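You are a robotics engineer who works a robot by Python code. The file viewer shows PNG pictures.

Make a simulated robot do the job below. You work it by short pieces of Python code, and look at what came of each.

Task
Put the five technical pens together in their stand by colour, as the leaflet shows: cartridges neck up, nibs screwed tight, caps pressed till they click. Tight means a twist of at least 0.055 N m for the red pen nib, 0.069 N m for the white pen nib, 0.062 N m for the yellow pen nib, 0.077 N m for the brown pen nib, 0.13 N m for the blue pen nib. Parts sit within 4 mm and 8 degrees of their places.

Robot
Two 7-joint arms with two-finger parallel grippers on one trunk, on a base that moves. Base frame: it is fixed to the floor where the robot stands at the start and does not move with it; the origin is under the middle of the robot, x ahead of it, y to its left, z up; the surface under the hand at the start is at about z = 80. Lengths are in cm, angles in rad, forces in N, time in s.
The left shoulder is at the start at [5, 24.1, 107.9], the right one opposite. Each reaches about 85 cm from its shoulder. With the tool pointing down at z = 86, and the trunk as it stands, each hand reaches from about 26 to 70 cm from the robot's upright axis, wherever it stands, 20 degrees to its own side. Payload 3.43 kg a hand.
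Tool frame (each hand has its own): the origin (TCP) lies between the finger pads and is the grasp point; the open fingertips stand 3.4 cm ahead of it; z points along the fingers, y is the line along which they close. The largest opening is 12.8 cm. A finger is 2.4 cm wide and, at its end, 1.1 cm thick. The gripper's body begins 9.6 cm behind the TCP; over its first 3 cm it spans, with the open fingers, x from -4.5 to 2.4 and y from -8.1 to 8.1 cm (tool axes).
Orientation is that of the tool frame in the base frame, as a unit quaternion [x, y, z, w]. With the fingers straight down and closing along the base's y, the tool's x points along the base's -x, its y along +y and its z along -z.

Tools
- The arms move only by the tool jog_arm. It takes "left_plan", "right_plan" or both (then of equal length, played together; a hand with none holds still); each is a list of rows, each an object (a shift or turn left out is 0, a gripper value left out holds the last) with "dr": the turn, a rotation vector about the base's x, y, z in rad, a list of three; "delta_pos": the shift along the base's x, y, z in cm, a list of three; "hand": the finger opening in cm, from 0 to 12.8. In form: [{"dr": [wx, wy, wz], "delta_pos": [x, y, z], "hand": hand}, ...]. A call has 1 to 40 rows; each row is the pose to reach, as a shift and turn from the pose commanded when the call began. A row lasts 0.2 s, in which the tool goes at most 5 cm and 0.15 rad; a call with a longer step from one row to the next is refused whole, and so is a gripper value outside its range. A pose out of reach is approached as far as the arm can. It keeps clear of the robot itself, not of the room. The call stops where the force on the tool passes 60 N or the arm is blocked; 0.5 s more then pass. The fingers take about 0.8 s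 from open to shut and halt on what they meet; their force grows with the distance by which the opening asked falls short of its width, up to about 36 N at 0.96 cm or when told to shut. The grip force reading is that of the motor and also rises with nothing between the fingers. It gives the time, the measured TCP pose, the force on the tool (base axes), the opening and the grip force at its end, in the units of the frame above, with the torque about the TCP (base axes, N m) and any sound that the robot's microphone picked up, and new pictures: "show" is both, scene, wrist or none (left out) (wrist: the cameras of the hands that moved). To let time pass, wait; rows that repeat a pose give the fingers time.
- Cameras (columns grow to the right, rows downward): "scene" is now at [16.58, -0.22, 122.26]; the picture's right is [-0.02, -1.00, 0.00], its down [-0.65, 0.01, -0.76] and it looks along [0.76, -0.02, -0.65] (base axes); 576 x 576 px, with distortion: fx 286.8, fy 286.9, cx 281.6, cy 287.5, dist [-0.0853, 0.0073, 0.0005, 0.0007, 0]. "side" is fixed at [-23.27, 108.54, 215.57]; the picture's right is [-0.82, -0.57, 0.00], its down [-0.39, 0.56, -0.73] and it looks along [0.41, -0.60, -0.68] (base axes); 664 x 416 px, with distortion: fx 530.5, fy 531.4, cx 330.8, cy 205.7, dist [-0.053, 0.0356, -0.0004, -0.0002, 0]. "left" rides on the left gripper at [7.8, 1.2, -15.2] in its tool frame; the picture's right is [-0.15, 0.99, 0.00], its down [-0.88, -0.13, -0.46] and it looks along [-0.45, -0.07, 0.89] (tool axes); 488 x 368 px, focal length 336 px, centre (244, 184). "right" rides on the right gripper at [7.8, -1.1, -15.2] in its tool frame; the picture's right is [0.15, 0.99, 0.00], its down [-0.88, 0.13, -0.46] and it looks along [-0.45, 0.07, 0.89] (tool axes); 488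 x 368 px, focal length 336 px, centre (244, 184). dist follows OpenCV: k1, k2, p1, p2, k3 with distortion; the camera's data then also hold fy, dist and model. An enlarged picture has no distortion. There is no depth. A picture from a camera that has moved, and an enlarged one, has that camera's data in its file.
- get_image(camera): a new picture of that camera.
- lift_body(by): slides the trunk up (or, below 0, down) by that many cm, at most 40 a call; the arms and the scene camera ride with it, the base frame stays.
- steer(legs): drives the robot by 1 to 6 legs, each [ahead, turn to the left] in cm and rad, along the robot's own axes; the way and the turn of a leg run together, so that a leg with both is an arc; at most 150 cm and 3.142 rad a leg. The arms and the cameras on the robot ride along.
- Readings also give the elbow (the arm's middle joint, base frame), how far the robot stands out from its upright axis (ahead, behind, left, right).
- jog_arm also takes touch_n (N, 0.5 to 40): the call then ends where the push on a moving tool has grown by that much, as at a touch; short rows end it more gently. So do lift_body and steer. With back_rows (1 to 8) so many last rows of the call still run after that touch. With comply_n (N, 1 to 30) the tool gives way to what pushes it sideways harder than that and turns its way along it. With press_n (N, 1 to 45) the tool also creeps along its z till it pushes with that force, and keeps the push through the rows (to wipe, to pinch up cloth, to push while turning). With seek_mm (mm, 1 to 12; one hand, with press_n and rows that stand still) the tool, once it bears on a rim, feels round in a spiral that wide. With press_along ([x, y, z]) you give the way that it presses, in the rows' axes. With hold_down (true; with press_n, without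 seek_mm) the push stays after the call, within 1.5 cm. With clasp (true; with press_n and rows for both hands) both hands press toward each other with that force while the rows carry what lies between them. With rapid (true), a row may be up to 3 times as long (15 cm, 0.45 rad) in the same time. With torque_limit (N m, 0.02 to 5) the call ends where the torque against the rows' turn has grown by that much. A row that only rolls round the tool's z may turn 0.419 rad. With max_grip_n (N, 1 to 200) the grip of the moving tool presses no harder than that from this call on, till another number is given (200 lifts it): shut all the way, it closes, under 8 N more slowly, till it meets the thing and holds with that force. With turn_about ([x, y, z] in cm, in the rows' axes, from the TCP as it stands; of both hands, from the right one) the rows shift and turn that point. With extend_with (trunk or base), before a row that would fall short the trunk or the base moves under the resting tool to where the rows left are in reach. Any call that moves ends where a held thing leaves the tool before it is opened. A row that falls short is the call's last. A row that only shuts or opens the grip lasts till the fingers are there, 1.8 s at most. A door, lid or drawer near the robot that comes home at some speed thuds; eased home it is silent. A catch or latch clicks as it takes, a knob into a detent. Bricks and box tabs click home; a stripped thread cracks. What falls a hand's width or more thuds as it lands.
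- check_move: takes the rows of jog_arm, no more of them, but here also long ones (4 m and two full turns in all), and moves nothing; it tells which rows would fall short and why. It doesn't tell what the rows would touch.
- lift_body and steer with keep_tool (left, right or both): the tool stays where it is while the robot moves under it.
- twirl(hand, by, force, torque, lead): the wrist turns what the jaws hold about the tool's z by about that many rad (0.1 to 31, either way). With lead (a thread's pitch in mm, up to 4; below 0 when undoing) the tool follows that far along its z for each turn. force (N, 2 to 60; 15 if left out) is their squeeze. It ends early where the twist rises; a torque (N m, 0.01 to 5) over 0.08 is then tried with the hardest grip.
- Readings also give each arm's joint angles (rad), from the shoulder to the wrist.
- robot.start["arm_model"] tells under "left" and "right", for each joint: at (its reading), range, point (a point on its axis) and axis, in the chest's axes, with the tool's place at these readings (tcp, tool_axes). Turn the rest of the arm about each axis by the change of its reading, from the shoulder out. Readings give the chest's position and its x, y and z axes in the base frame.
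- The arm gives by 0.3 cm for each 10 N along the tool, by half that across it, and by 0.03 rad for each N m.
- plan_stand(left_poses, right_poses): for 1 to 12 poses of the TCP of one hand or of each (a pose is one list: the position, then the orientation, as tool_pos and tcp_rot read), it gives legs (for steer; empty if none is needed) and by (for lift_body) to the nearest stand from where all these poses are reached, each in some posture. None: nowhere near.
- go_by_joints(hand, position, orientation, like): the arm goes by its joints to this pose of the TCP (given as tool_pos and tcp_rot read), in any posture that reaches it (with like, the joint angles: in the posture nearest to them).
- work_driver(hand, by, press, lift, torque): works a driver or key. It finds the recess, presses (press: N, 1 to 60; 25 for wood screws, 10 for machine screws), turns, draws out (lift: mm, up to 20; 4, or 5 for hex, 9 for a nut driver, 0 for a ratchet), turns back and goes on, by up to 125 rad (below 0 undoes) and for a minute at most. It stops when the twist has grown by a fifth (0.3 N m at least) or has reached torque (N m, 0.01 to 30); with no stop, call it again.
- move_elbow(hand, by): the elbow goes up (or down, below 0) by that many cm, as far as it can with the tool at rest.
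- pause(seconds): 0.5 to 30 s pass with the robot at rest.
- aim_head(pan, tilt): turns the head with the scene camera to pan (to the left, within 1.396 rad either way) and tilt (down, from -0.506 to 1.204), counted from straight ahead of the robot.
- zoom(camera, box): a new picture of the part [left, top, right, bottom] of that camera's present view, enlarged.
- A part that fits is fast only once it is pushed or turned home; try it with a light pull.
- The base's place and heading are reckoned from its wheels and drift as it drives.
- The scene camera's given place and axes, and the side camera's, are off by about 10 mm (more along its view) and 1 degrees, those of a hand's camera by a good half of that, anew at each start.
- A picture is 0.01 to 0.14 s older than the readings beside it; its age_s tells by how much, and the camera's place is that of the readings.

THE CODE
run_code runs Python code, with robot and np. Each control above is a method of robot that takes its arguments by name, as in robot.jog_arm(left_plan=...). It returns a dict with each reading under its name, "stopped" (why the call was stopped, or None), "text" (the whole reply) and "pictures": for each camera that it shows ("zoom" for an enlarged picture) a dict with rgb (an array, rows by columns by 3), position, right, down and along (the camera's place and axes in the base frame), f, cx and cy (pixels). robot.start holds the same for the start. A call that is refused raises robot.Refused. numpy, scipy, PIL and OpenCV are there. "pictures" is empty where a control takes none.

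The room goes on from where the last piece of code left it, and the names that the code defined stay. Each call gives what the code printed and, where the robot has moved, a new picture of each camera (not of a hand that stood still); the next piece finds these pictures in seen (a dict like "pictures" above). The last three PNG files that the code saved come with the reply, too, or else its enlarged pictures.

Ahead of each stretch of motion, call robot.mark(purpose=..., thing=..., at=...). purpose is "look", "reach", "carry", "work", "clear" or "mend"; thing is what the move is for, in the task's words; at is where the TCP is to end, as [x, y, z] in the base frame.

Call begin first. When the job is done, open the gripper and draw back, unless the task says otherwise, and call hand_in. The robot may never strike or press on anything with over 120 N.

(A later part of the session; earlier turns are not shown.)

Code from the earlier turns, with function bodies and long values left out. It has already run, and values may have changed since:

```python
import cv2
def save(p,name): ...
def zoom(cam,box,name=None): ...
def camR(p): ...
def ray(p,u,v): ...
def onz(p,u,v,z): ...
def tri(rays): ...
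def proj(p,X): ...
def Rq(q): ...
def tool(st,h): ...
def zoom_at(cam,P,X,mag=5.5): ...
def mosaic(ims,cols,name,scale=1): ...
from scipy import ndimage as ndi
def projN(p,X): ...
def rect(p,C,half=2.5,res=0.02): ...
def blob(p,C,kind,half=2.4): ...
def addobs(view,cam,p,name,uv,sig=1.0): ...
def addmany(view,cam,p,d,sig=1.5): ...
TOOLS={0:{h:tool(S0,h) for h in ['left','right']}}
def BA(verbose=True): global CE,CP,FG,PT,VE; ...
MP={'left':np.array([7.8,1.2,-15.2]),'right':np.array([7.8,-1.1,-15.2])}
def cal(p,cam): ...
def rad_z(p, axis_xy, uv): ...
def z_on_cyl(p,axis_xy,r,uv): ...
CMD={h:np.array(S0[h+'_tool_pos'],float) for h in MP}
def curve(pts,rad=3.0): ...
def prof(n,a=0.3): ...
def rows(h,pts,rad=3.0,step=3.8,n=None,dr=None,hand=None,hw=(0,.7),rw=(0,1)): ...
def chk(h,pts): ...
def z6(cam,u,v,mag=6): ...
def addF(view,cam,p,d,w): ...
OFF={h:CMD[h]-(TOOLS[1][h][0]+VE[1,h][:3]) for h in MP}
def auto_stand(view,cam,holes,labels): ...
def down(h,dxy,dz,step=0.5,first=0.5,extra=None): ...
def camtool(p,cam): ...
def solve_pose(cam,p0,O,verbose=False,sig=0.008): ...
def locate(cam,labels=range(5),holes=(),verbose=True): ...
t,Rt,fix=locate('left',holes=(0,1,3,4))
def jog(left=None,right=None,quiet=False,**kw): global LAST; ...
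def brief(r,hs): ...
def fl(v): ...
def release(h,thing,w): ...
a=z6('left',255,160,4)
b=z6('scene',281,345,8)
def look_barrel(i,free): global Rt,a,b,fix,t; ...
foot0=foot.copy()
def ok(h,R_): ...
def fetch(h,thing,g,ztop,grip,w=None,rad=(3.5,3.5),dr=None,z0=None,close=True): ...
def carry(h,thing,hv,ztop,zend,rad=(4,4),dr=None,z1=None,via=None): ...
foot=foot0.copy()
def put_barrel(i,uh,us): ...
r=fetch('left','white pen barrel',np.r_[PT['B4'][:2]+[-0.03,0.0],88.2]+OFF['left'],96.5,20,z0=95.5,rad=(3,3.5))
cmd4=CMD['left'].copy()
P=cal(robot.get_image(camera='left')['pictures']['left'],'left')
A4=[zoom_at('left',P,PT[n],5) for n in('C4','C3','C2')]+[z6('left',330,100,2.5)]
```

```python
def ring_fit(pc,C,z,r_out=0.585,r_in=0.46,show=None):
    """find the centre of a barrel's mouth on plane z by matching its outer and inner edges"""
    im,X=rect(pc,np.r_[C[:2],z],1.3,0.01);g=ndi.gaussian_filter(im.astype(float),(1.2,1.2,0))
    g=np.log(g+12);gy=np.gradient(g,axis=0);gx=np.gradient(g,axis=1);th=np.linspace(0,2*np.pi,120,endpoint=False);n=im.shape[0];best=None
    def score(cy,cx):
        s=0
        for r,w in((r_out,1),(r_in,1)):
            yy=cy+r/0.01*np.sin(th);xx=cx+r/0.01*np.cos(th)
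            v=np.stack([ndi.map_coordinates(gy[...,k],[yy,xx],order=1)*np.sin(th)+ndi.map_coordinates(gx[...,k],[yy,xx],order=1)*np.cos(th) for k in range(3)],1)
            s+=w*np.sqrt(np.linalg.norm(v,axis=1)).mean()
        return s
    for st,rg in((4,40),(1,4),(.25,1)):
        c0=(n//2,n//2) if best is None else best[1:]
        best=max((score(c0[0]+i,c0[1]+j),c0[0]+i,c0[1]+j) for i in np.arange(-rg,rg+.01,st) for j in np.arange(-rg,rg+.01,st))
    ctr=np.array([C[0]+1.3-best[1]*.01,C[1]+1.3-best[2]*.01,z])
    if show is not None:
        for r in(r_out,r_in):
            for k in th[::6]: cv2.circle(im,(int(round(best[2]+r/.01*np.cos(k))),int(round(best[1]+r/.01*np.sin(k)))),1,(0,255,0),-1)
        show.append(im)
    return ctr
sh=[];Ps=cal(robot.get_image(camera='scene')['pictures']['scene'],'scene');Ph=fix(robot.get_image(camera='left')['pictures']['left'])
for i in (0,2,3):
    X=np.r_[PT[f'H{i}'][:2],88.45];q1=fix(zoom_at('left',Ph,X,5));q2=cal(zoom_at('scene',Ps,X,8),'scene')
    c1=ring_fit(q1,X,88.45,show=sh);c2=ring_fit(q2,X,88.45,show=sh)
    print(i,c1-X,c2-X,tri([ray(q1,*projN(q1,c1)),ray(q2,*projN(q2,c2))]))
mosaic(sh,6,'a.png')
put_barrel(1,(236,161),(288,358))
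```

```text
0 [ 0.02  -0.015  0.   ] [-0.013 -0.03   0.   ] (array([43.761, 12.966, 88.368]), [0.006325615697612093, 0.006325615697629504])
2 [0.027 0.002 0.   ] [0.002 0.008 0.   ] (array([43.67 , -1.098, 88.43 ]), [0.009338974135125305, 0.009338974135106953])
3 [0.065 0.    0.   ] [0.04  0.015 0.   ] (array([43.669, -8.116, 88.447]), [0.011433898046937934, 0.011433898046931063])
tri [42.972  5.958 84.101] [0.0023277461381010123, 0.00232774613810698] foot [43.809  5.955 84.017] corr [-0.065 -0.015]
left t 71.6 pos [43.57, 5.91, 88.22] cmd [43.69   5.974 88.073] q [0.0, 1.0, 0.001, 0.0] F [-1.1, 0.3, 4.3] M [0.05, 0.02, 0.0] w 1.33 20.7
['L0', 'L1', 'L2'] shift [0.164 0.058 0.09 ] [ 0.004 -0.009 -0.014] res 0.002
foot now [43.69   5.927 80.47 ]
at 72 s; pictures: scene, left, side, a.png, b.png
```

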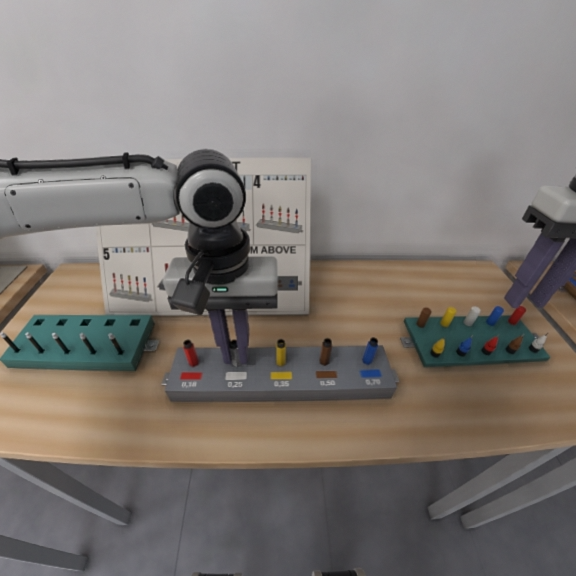

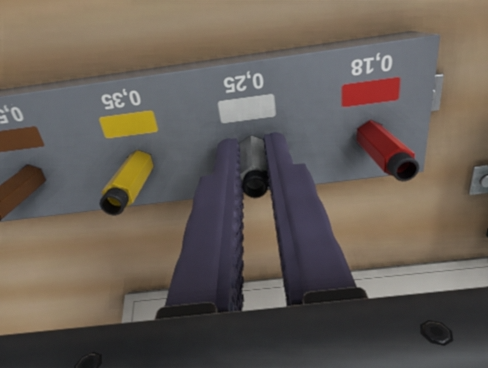

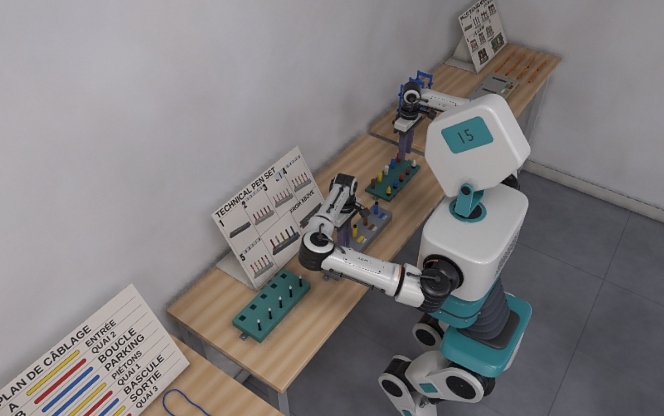

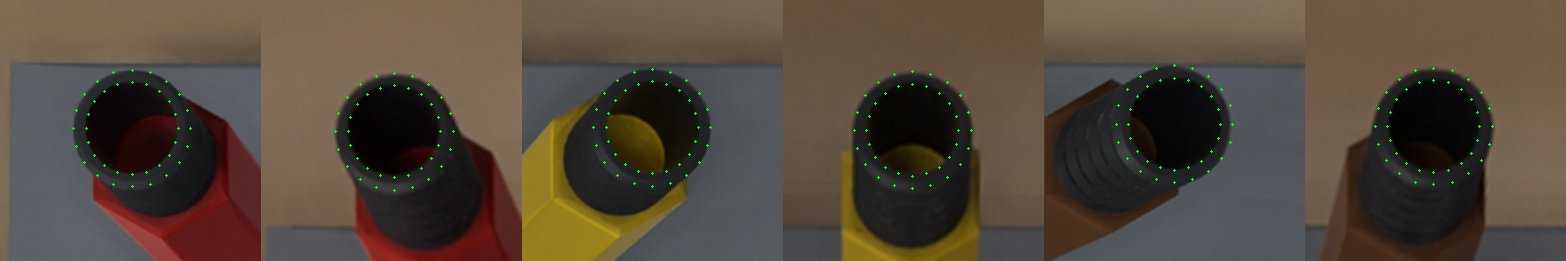

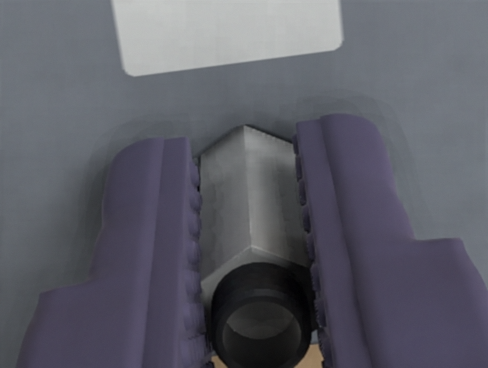

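```python
for d in (0,3,5,7,9):
    print(d,end=' ');chk('left',[[43.7,5.9,95-d],[46.4,30,99.5-d],[43.7,-15.2,99.3-d],[43.7,-15.2,92-d]])
for d in (0,5,7):
    print(d,end=' ');chk('right',[[46,-39,97-d],[43.8,13.0,99.5-d],[43.8,13,90-d]])
addmany(4,'left',A4[0],dict(C4=(234,120)));addmany(4,'left',A4[1],dict(C3=(228,188)))
for n,q,uv in(('C4',A4[0],(234,120)),('C3',A4[1],(228,188))): print(n,onz(cal(q,'left'),*uv,87.3),PT[n])
print(camtool(A4[0],'left')[0],TOOLS[4]['left'][0],cmd4)
for i in range(5): print(PT[f'C{i}'])
```

```text
0 left hand would fall short: row 3, 4 (row 3: the arm would meet the robot's body; short by 1.1 cm and 0.0 rad; another posture of the arm reaches the last pose; with extend_with the robot looks for a place from which the rows are in reach)
3 left hand would fall short: row 3 (row 3: the arm would meet the robot's body; short by 0.7 cm and 0.0 rad; another posture of the arm reaches the last pose; with extend_with the robot looks for a place from which the rows are in reach)
5 every row is in reach
7 every row is in reach
9 every row is in reach
0 right hand would fall short: row 2, 3 (row 2: the arm would meet the other arm; short by 17.6 cm and 0.0 rad; no clear posture reaches the last pose from here; it does with the base 10.0 cm ahead and 0.0 to the left; it does with the tool turned by [0.0, -0.524, 0.0] rad about the base axes; with extend_with the robot looks for a place from which the rows are in reach)
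5 right hand would fall short: row 2, 3 (row 2: the arm would meet the other arm; short by 17.6 cm and 0.0 rad; no clear posture reaches the last pose from here; it does with the base 10.0 cm ahead and 0.0 to the left and the trunk moved by 15.0; with extend_with the robot looks for a place from which the rows are in reach)
7 right hand would fall short: row 2, 3 (row 2: the arm would meet the other arm; short by 16.6 cm and 0.0 rad; no clear posture reaches the last pose from here; it does with the base 10.0 cm ahead and 0.0 to the left and the trunk moved by 15.0; with extend_with the robot looks for a place from which the rows are in reach)
C4 [46.334 46.355 87.3  ] [46.323 46.442 87.315]
C3 [46.315 41.279 87.3  ] [46.305 41.427 87.312]
[53.253 46.453 88.269] [53.32 46.44 88.32] [53.444 46.458 88.29 ]
[46.23  26.403 87.313]
[46.269 31.43  87.314]
[46.29  36.47  87.312]
[46.305 41.427 87.312]
[46.323 46.442 87.315]
at 72 s; pictures: scene, side
```

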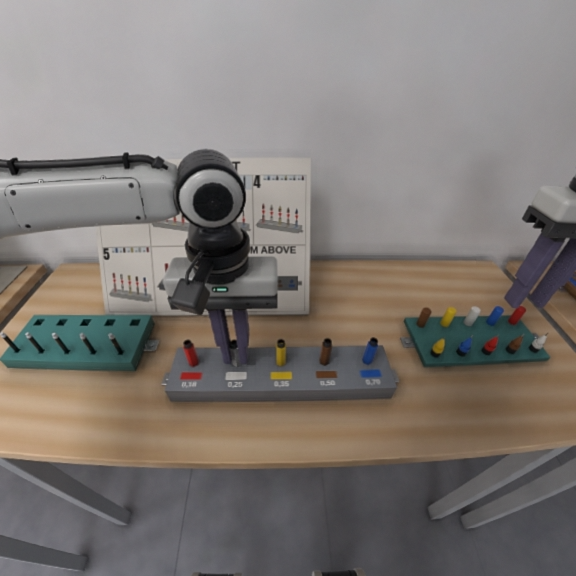

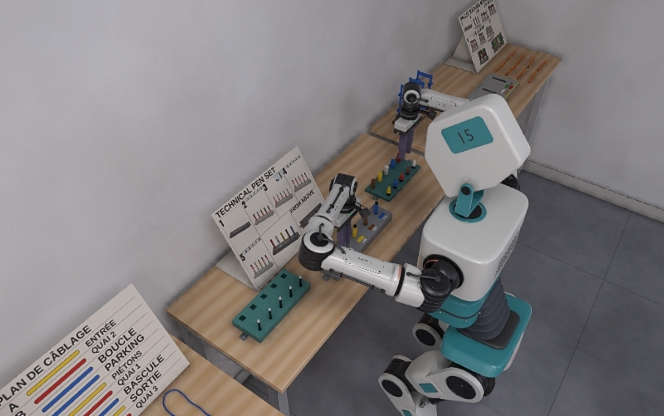

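```python
OFF['left']=np.array([0.13,0.04,0.07])
release('left','white pen barrel',2.8)
robot.mark(purpose='clear',thing='white pen barrel',at=fl(CMD['left']+[0,0,7]))
r=robot.lift_body(by=7);LAST=r
for h in CMD: CMD[h]=CMD[h]+[0,0,7]
brief(r,['left','right']);print(r['chest position'])
g=np.r_[PT['C0'][:2],89.4]+OFF['left'];c=CMD['left'].copy()
R_=rows('left',[[g[0],g[1],c[2]],[g[0],g[1],91.8]],rad=3);ok('left',R_)
robot.mark(purpose='reach',thing='ink cartridge',at=fl(g))
r=jog(left=R_)
p=z6('left',250,150,5);pc=cal(p,'left');im=p['rgb'].copy();t,Rt=camtool(p,'left')
for X in (PT['C0'],t+Rt@[0,0,t[2]-87.3]):
    uv=proj(pc,X);print(uv);cv2.circle(im,tuple(np.round(uv).astype(int)),2,(0,255,0) if X is PT['C0'] else (255,0,0),-1)
save(im,'a.png');print(t)
```

```text
left t 74.2 pos [43.55, 5.99, 95.14] cmd [43.69   5.974 95.073] q [0.0, 1.0, 0.001, 0.0] F [0.2, -0.1, 0.1] M [0.01, 0.02, 0.01] w 2.83 0.0
right t 74.2 pos [45.98, -38.8, 103.82] cmd [ 46.05 -39.   104.  ] q [-0.001, 1.0, 0.001, -0.001] F [0.3, 0.2, 0.2] M [0.04, 0.01, -0.02] w 3.48 0.1
[0.07, 0.07, 114.97]
left t 76.4 pos [46.26, 26.4, 92.0] cmd [46.36  26.443 91.8  ] q [0.0, 1.0, 0.001, -0.001] F [-0.8, 0.3, 0.0] M [0.01, 0.0, -0.01] w 2.83 0.1
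[256.48  170.096]
[256.935 173.703]
[46.291 26.398 91.914]
at 76 s; pictures: scene, right, left, side, a.png
```

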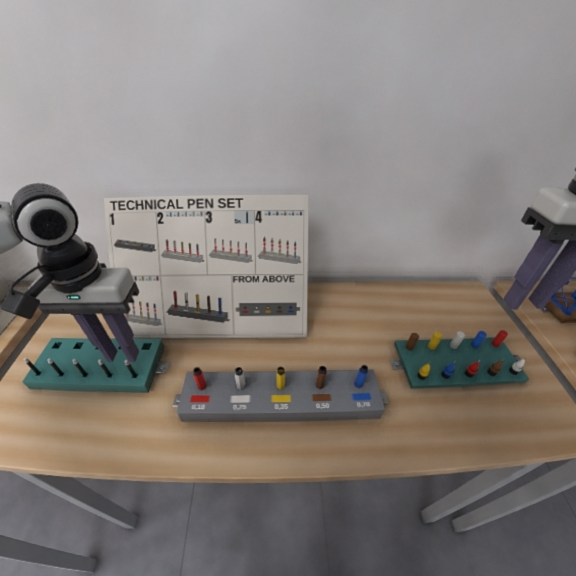

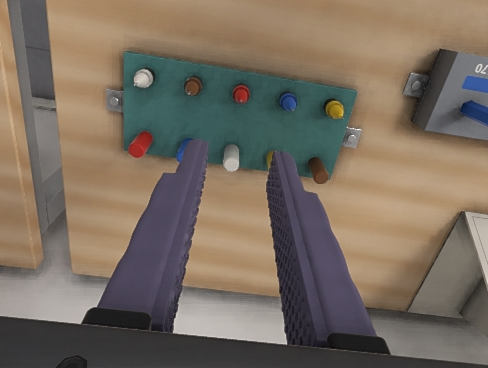

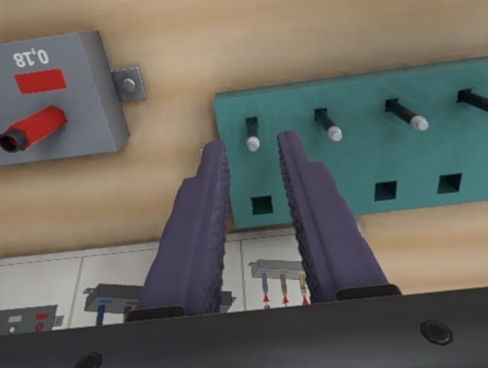

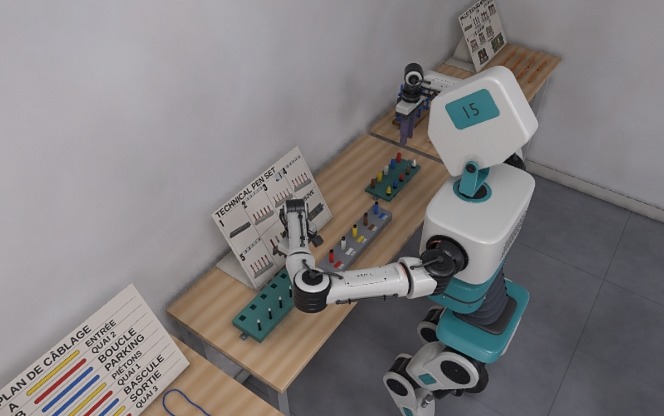

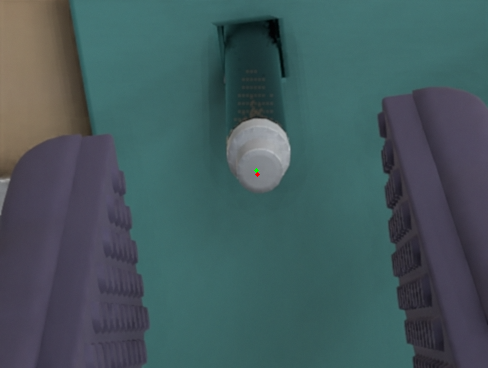

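```python
TOOLS[5]={h:tool(LAST,h) for h in MP}
P=cal(robot.get_image(camera='left')['pictures']['left'],'left')
A5=[zoom_at('left',P,PT[n],6) for n in('C1','C2')];mosaic([q['rgb'] for q in A5],2,'a.png')
print([proj(cal(q,'left'),PT[n]) for q,n in zip(A5,('C1','C2'))])
g=CMD['left']+[-0.01,0.03,-2.5]
R_=rows('left',[g],n=3);R_.append(dict(R_[-1],hand=0.0))
r=jog(left=R_,max_grip_n=8)
a=z6('left',252,150,5);b=zoom_at('scene',cal(robot.get_image(camera='scene')['pictures']['scene'],'scene'),PT['C0']-[0,0,1.5],10);mosaic([a['rgb'],b['rgb']],2,'b.png')
```

```text
[array([243.783, 183.871]), array([243.985, 183.982])]
left t 78.9 pos [46.27, 26.42, 89.56] cmd [46.35  26.473 89.3  ] q [0.0, 1.0, 0.001, -0.001] F [0.5, 0.2, 0.5] M [0.0, -0.01, -0.03] w 0.72 9.4
at 79 s; pictures: scene, left, side, a.png, b.png
```

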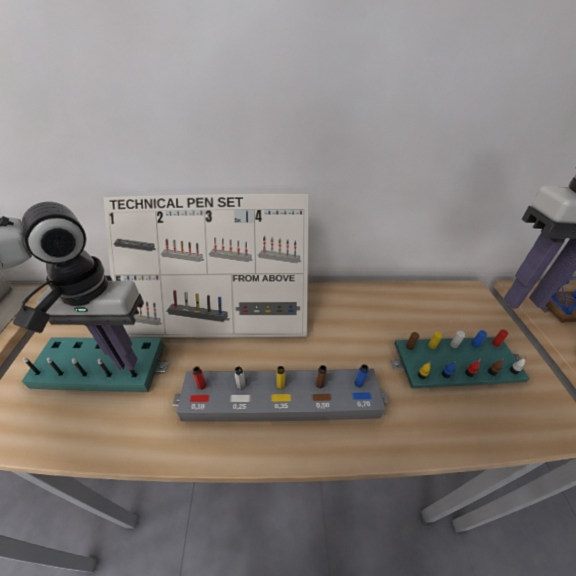

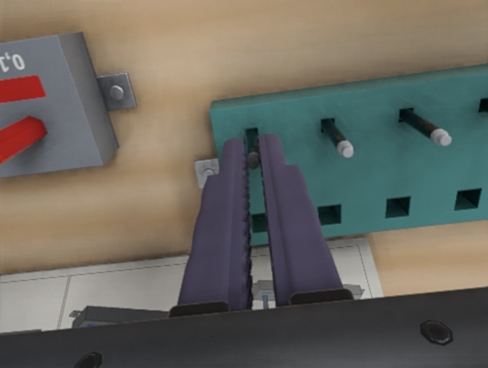

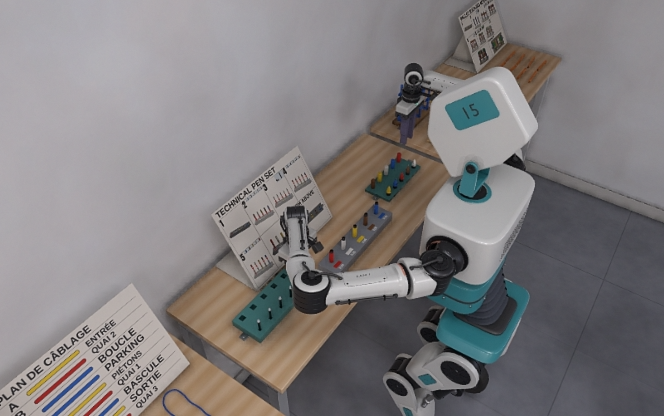

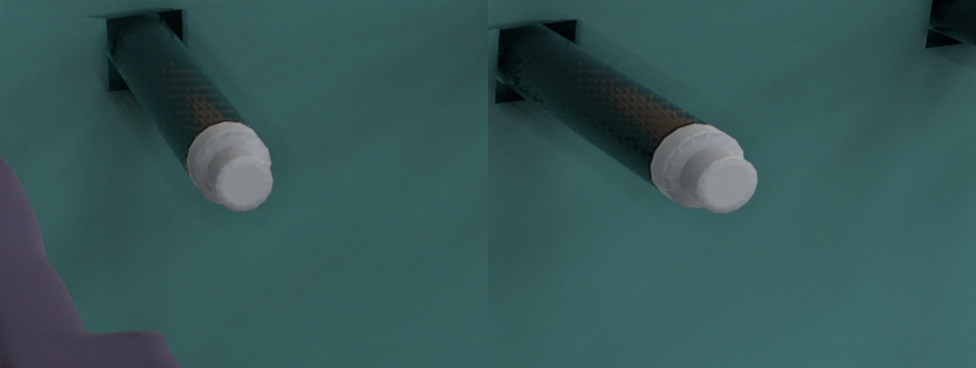

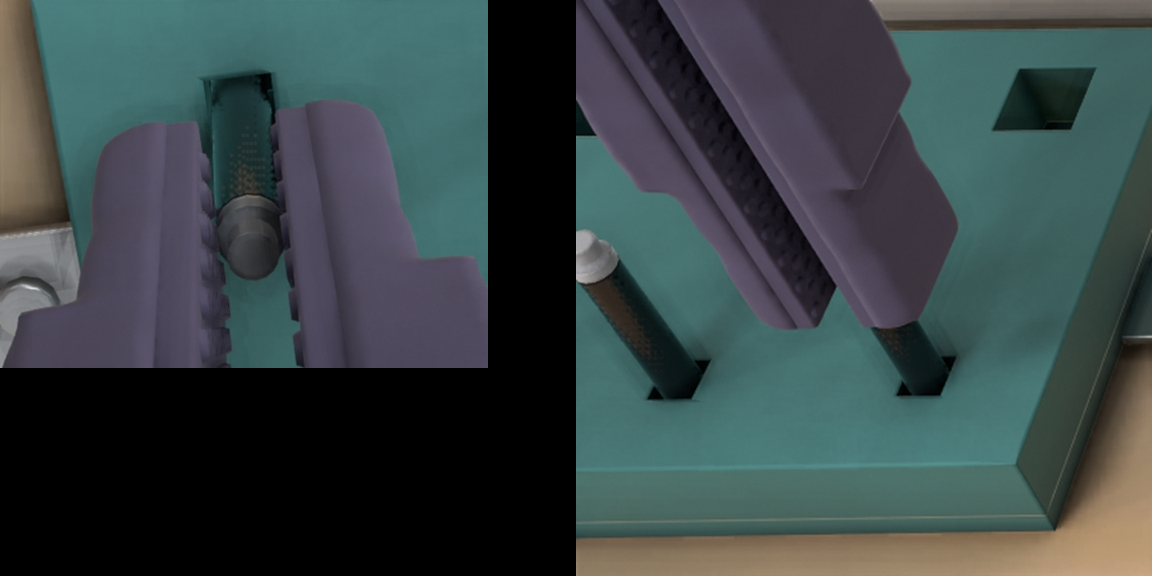

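```python
OFF['left']=np.array([0.10,0.05,-0.1])
MO=[np.r_[PT[f'H{i}'][:2]+[0.035,0.005],88.42] for i in range(5)]
cf=np.array([0,0,8.97])
def look_cart(i):
    global t,Rt,fix,a,b
    t,Rt,fix=locate('left');print('tool',t,Rt[:,2],'cmd-true',CMD['left']-t)
    a=z6('left',250,120,8);b=zoom_at('scene',cal(robot.get_image(camera='scene')['pictures']['scene'],'scene'),MO[i]+[0,0,1.0],14)
    ims=[]
    for q,pc in((a,fix(a)),(b,cal(b,'scene'))):
        im=np.clip(255*(q['rgb']/255.)**0.6,0,255).astype(np.uint8)
        for ang in np.radians([-90,-45,0,45,90]):
            uv=proj(pc,t+Rt@(cf+0.37*np.array([np.cos(ang),np.sin(ang),0])));cv2.circle(im,tuple(np.round(uv*16).astype(int)),20,(0,255,0),-1,cv2.LINE_AA,4)
        print('near',proj(pc,t+Rt@(cf+[0.37,0,0])),end=' ')
        for ang in np.radians(np.arange(0,360,30)):
            uv=proj(pc,MO[i]+0.585*np.array([np.cos(ang),np.sin(ang),0]));cv2.circle(im,tuple(np.round(uv*16).astype(int)),16,(255,0,255),-1,cv2.LINE_AA,4)
        ims.append(im)
    mosaic(ims,2,'b.png',1.5);print('foot',t+Rt@cf,'mouth',MO[i])
carry('left','ink cartridge',np.r_[MO[0][:2],98.3]+OFF['left'],100.3,92,rad=(5,2))
look_cart(0)
```

```text
left t 81.4 pos [43.82, 12.83, 98.33] cmd [43.843 13.013 98.2  ] q [-0.001, 1.0, 0.001, -0.001] F [0.1, 0.3, -0.1] M [0.02, -0.05, -0.04] w 0.72 9.4
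['L0', 'L1', 'L2'] shift [ 0.149  0.185 -0.02 ] [ 0.056 -0.037 -0.048] res 0.001
tool [43.825 13.    98.366] [-0.001  0.002 -1.   ] cmd-true [ 0.017  0.013 -0.166]
near [247.893 191.95 ] near [282.252 305.576] foot [43.815 13.021 89.396] mouth [43.743 12.963 88.42 ]
at 81 s; pictures: scene, left, side, b.png
```

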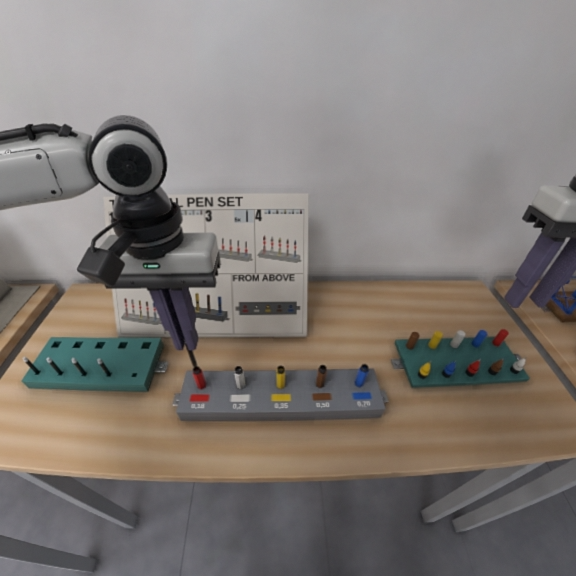

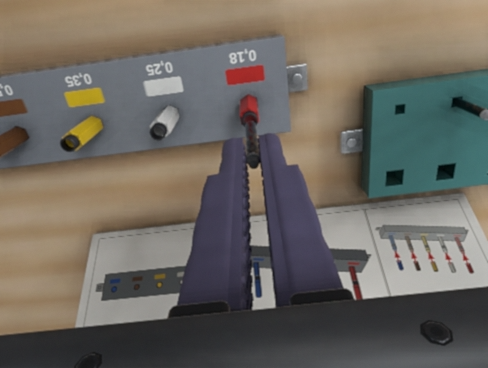

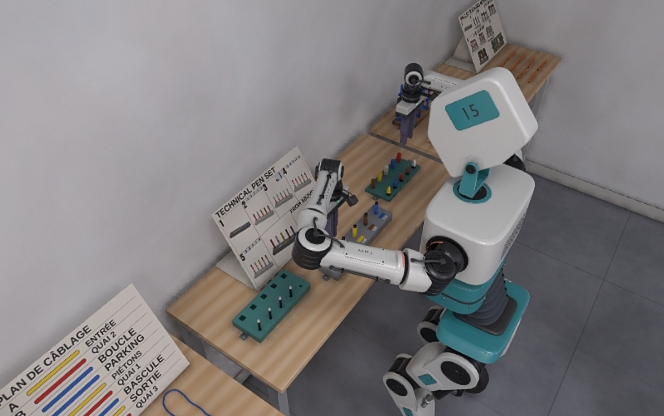

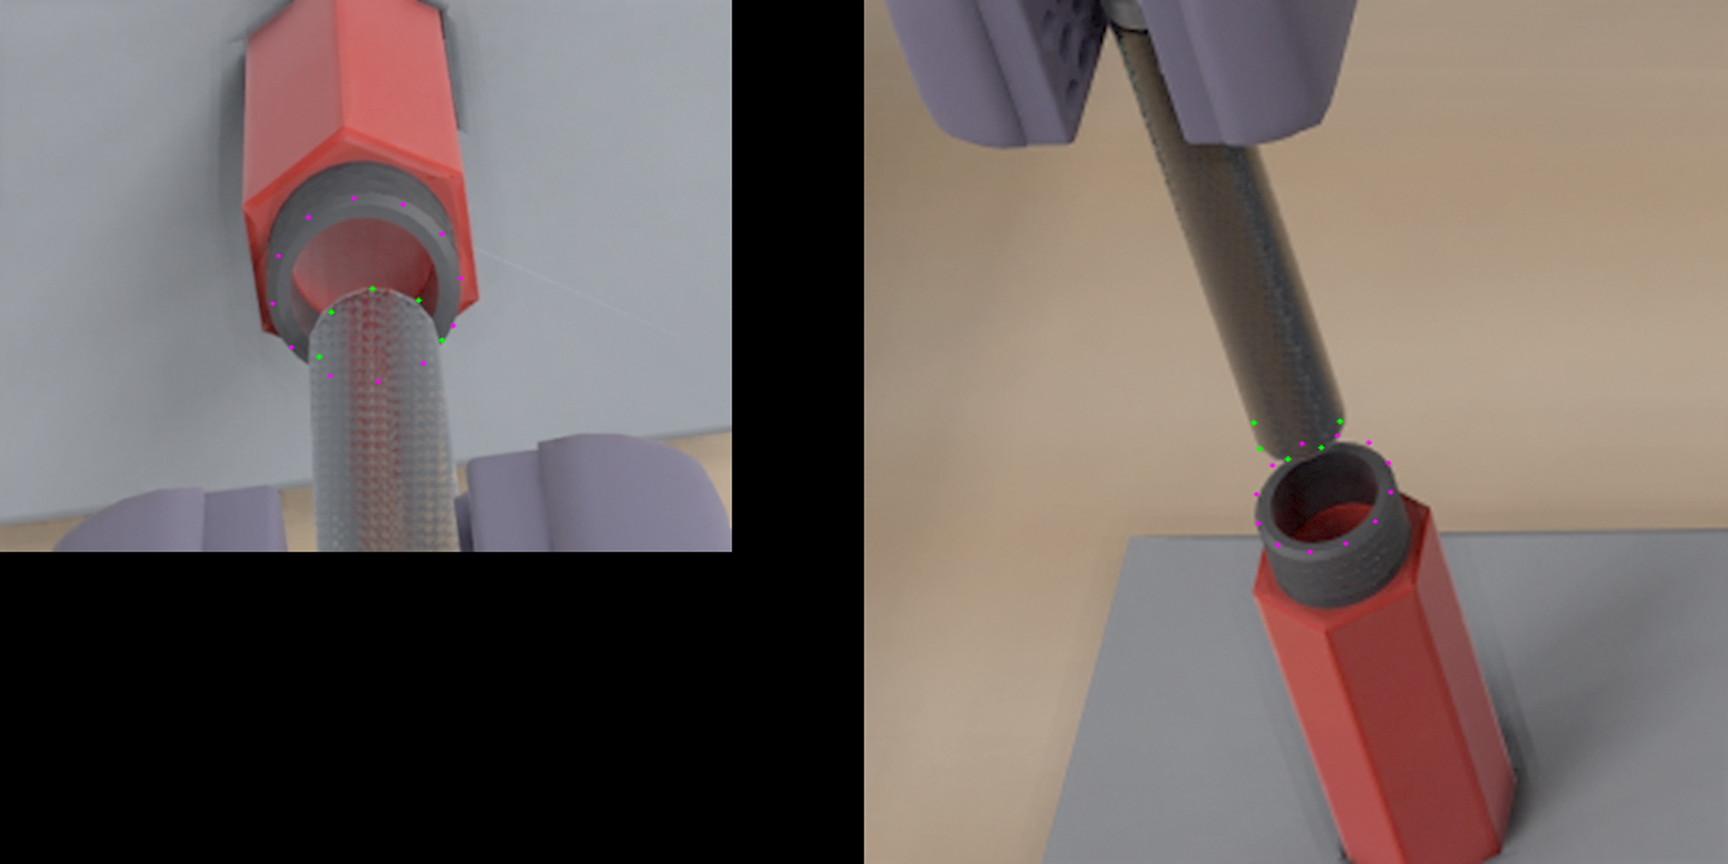

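```python
def put_cart(i,dxy):
    R_=down('left',dxy,t[2]-92.05,step=0.48,first=0.48);ok('left',R_)
    r=jog(left=R_,touch_n=3)
    t2,R2,_=locate('left');print('tool',t2)
    b=zoom_at('scene',cal(robot.get_image(camera='scene')['pictures']['scene'],'scene'),MO[i],10)
    mosaic([z6('left',251,150,5)['rgb'],b['rgb']],2,'b.png');return r
put_cart(0,(-0.06,-0.04));
```

```text
left t 84.7 pos [43.59, 12.91, 91.99] cmd [43.783 12.973 91.884] q [0.0, 1.0, 0.001, -0.001] F [1.2, 0.5, 0.3] M [-0.03, 0.02, -0.04] w 0.72 9.3
['L0', 'L1', 'L2'] shift [ 0.149  0.16  -0.105] [ 0.052 -0.025  0.051] res 0.002
tool [43.675 12.955 92.003]
at 85 s; pictures: scene, left, side, b.png
```

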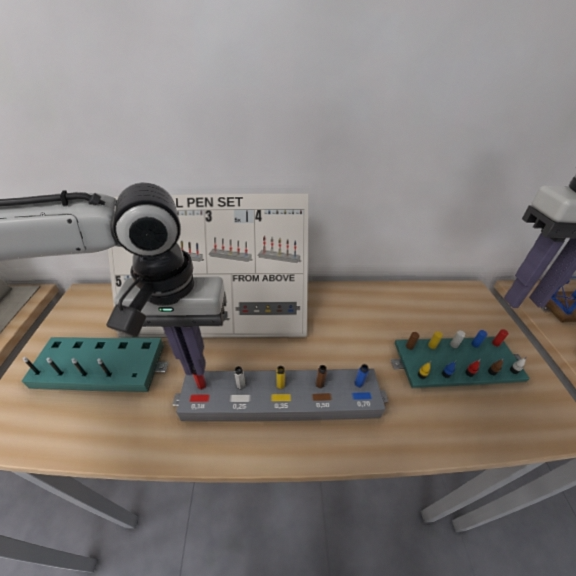

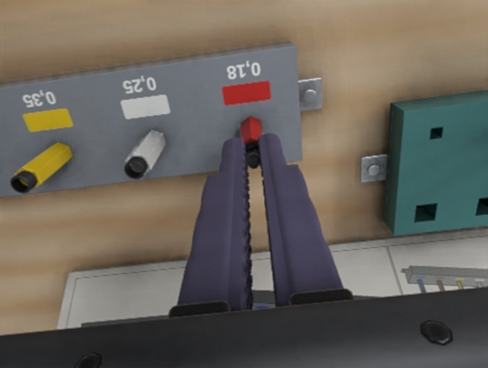

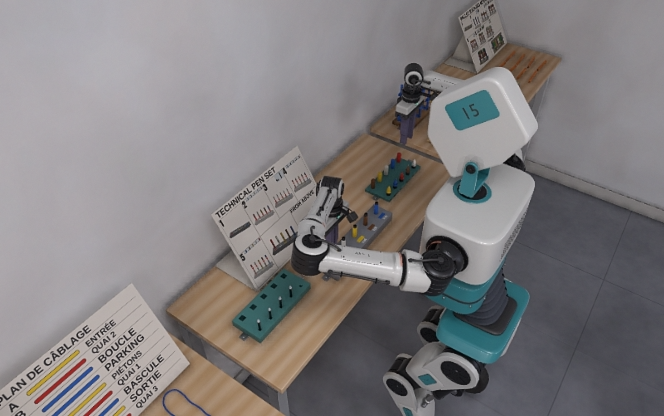

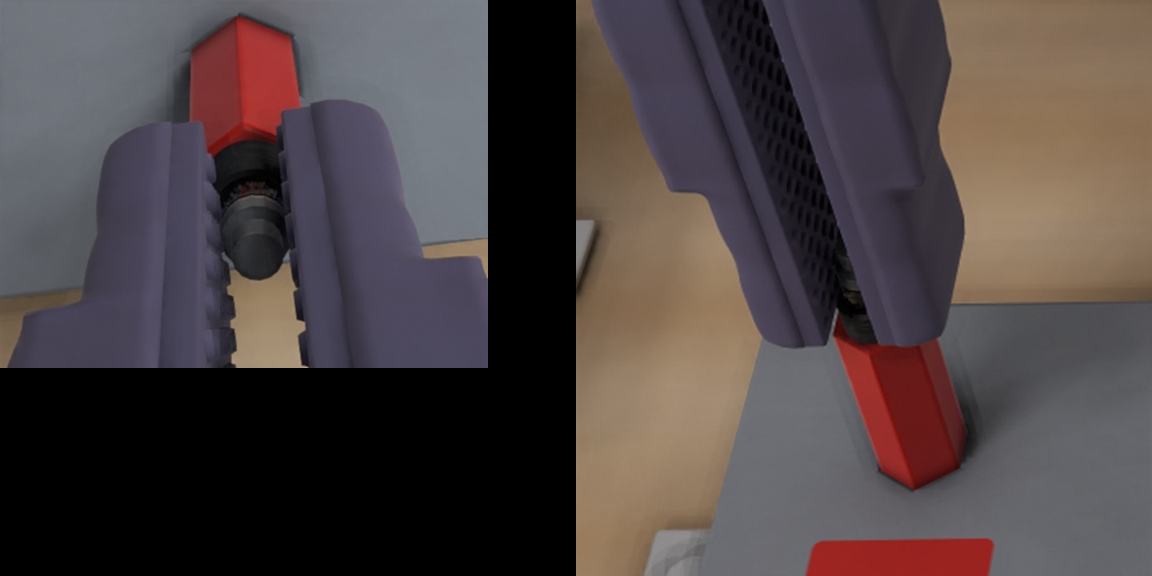

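```python
OFF['left']=np.array([0.10,0.05,-0.12])
release('left','ink cartridge',2.4);print([l for l in LAST['text'].split('\n') if 'sound' in l or 'heard' in l])
def fetch_cart(k,ztop=95):
    r=fetch('left','ink cartridge',np.r_[PT['C0'][:2]+k*np.array([0.022,5.0]),89.4]+OFF['left'],ztop,8,rad=(2.5,3))
    assert 0.6<r['left_gripper_width']<0.85 and not r['stopped']
def scene_zoom(X,mag): return zoom_at('scene',cal(robot.get_image(camera='scene')['pictures']['scene'],'scene'),X,mag)
fetch_cart(1)
a=z6('left',252,150,5);b=scene_zoom(MO[0],12);mosaic([a['rgb'],b['rgb']],2,'b.png')
```

```text
[]
left t 89.3 pos [46.24, 31.51, 89.46] cmd [46.352 31.453 89.28 ] q [0.0, 1.0, 0.001, -0.001] F [0.3, 0.4, 0.2] M [-0.02, -0.01, -0.02] w 0.69 21.8
at 89 s; pictures: scene, left, side, b.png
```

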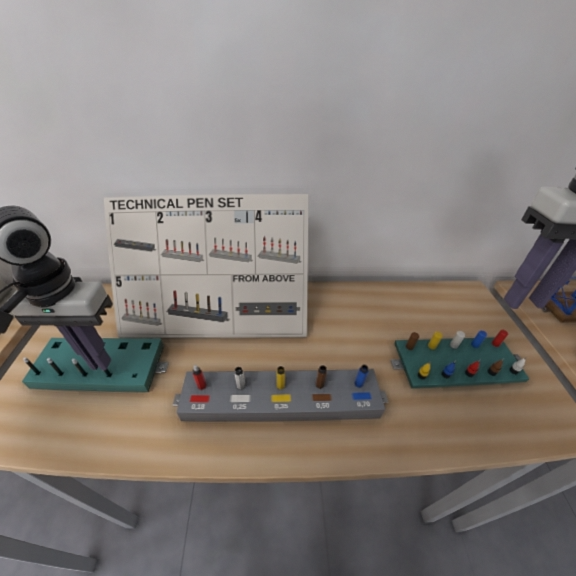

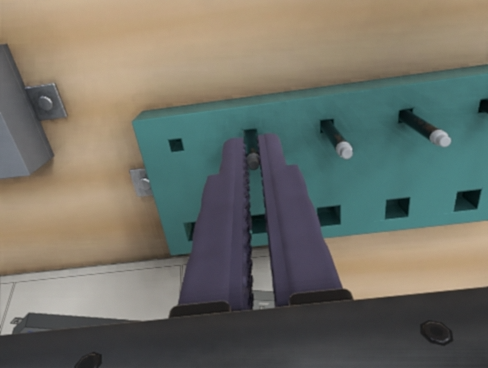

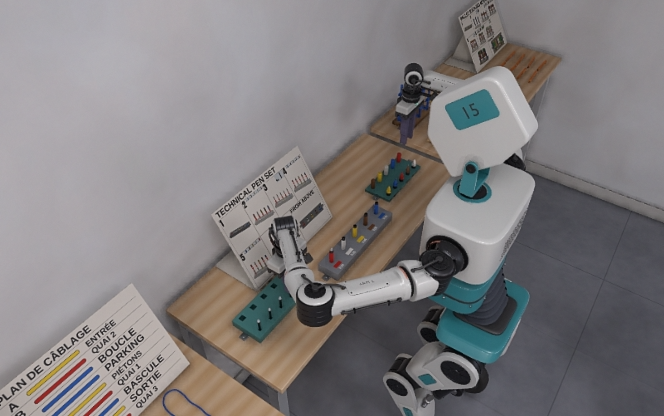

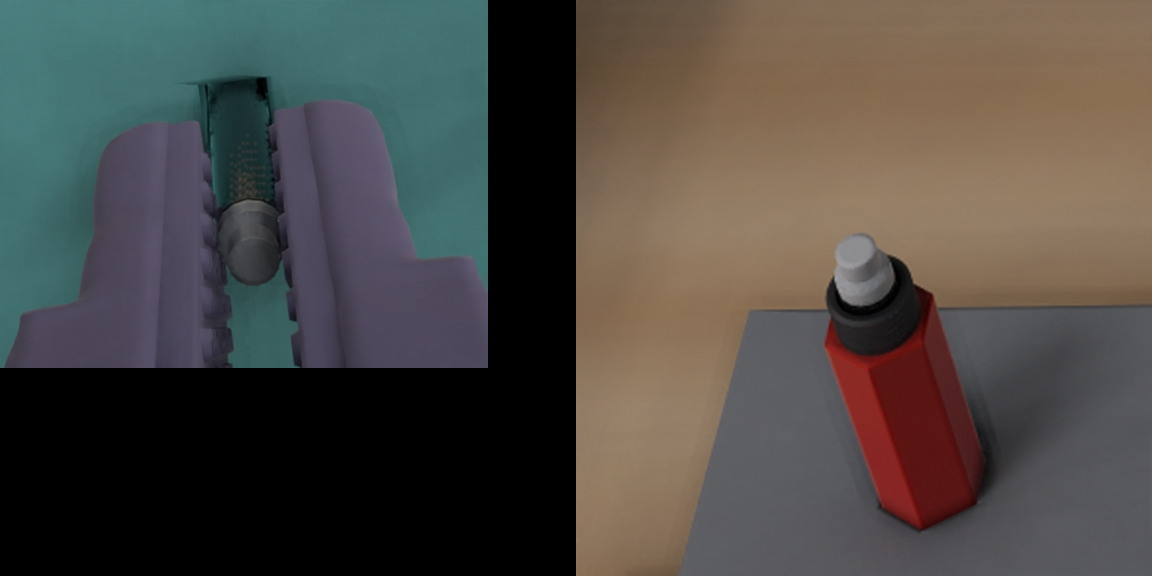

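```python
print('neck top',rad_z(cal(b,'scene'),MO[0],(280,248)))
carry('left','ink cartridge',np.r_[MO[1][:2]+[0.03,0],98.2]+OFF['left'],100.5,92,rad=(5,2))
look_cart(1)
```

```text
neck top (0.007, 89.32)
left t 92.4 pos [43.66, 5.97, 98.34] cmd [43.839  5.984 98.08 ] q [0.0, 1.0, 0.001, -0.001] F [-0.8, -0.3, -1.0] M [0.01, -0.01, 0.0] w 0.69 21.6
['L0', 'L1', 'L2', 'L3'] shift [ 0.08   0.058 -0.036] [ 0.06  -0.021  0.009] res 0.003
tool [43.75   5.904 98.252] [-0.001  0.003 -1.   ] cmd-true [ 0.089  0.08  -0.172]
near [247.893 191.95 ] near [288.896 314.528] foot [43.741  5.928 89.282] mouth [43.709  5.934 88.42 ]
at 92 s; pictures: scene, left, side, b.png
```

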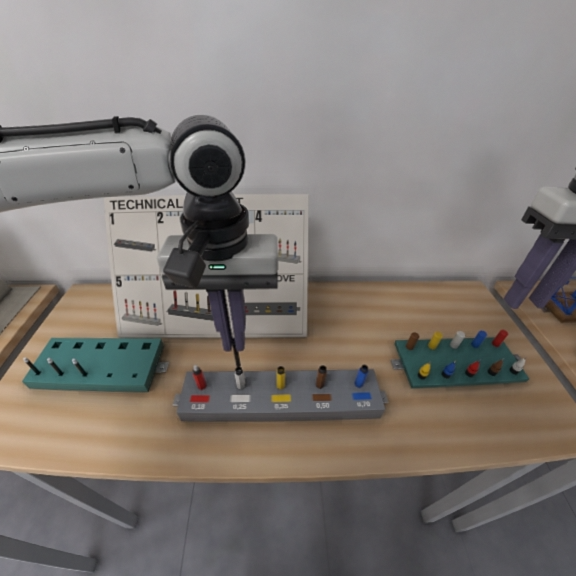

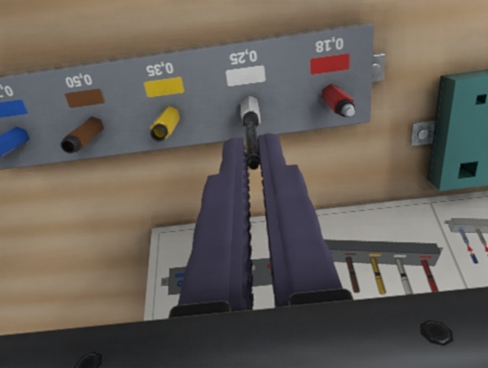

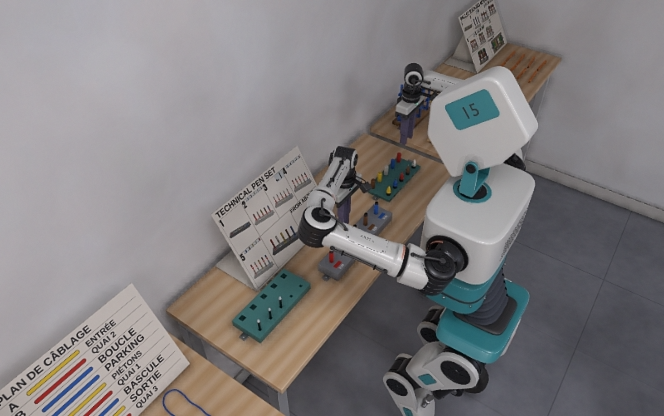

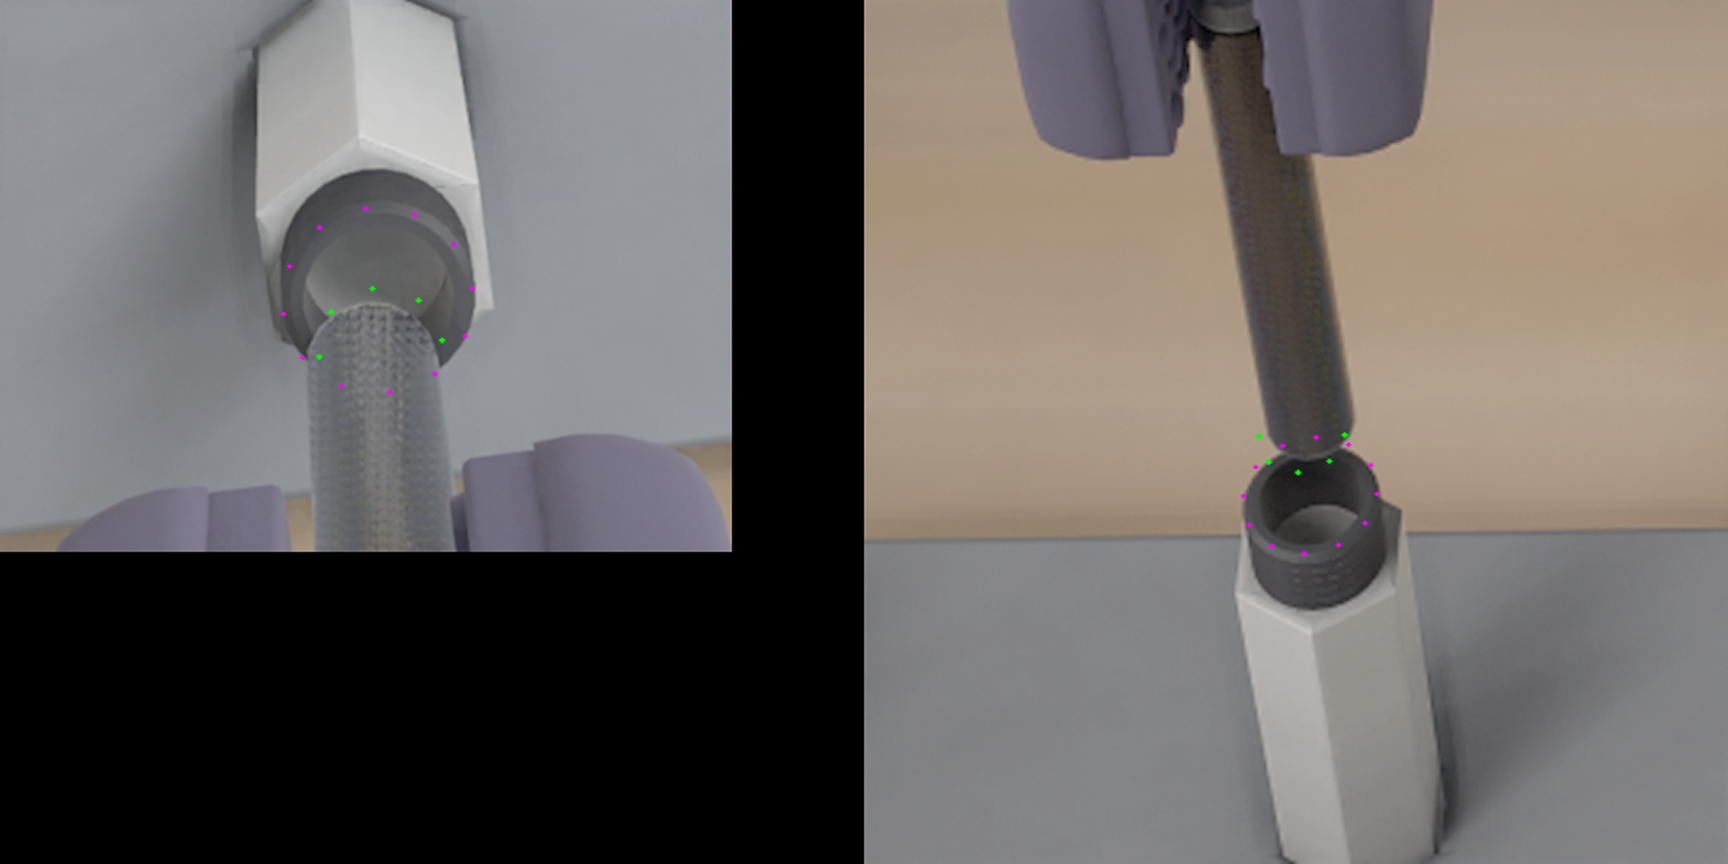

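```python
r=put_cart(1,(-0.07,0.05))
```

```text
left t 95.4 pos [43.68, 6.08, 92.0] cmd [43.769  6.034 91.878] q [0.0, 1.0, 0.0, -0.001] F [-0.6, -1.2, -0.7] M [-0.03, -0.03, 0.02] w 0.69 21.6
['L0', 'L1', 'L2', 'L3'] shift [-0.026  0.006  0.01 ] [ 0.044  0.004 -0.042] res 0.003
tool [43.68   5.982 91.947]
at 95 s; pictures: scene, left, side, b.png
```

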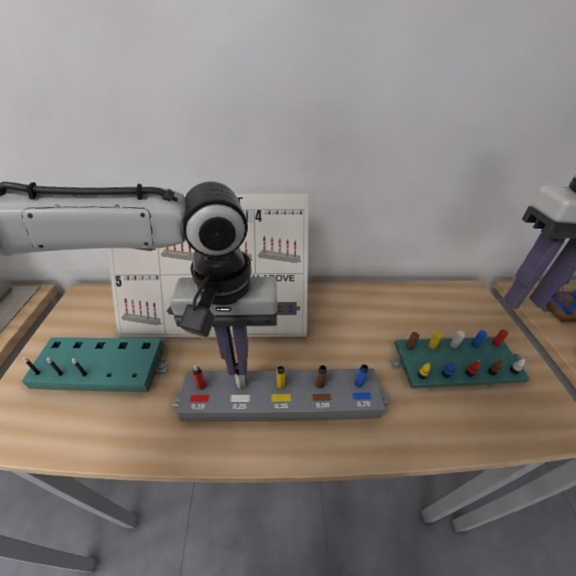

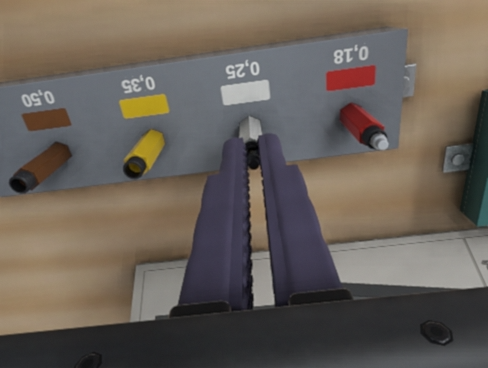

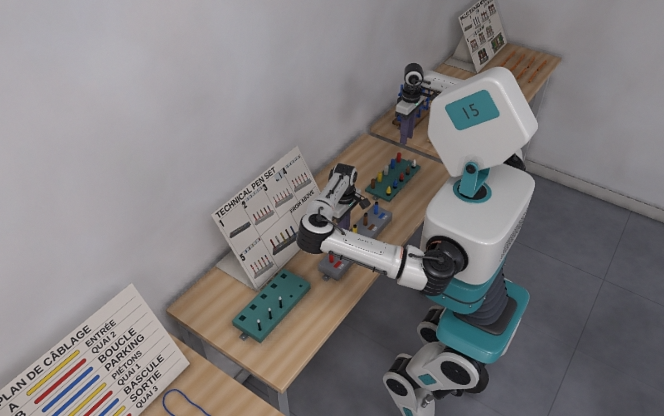

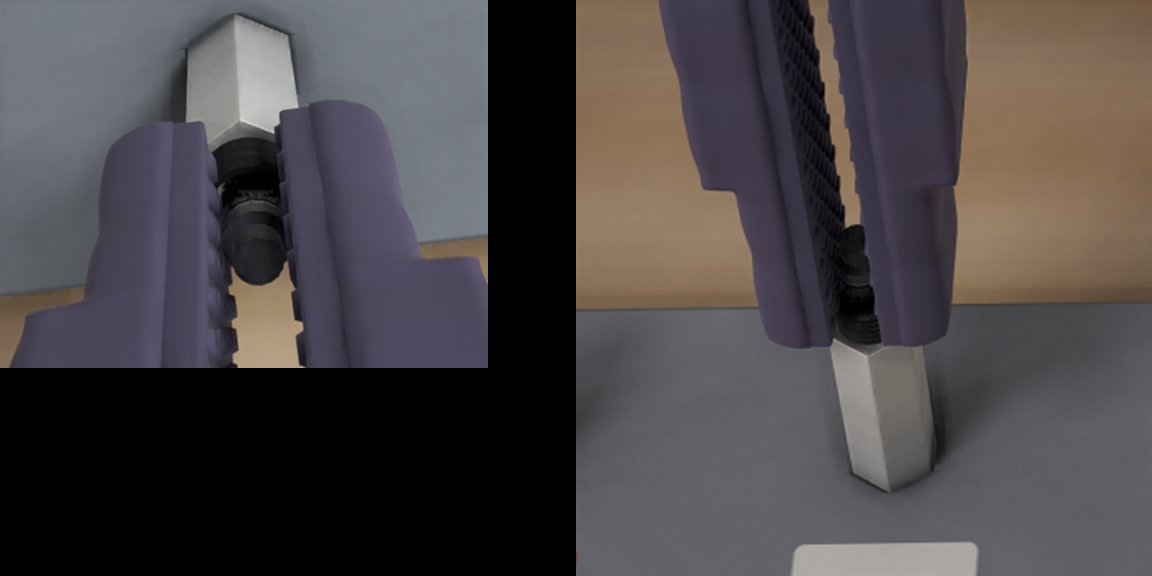

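```python
OFF['left']=np.array([0.12,0.05,-0.12])
release('left','ink cartridge',2.8)
fetch_cart(2,95.8)
save(scene_zoom(MO[1],8),'a.png')
carry('left','ink cartridge',np.r_[MO[2][:2]+[0.0,0.02],98.2]+OFF['left'],100.8,92,rad=(5,2))
look_cart(2)
```

```text
left t 101.2 pos [46.38, 36.28, 89.46] cmd [46.394 36.453 89.28 ] q [0.0, 1.0, 0.0, -0.001] F [-0.2, -0.6, 0.2] M [0.0, -0.02, -0.01] w 0.69 14.3
left t 105.3 pos [43.61, -1.11, 98.41] cmd [43.797 -1.024 98.08 ] q [0.0, 1.0, 0.0, -0.001] F [0.1, 0.2, -0.1] M [-0.02, -0.01, 0.01] w 0.69 14.7
['L0', 'L1', 'L2', 'L3', 'L4'] shift [-0.033 -0.092  0.088] [-0.047  0.012  0.017] res 0.004
tool [43.641 -1.12  98.283] [ 0.001  0.001 -1.   ] cmd-true [ 0.157  0.096 -0.203]
near [247.893 191.95 ] near [290.194 317.776] foot [43.646 -1.109 89.313] mouth [43.677 -1.094 88.42 ]
at 105 s; pictures: scene, left, side, a.png, b.png
```

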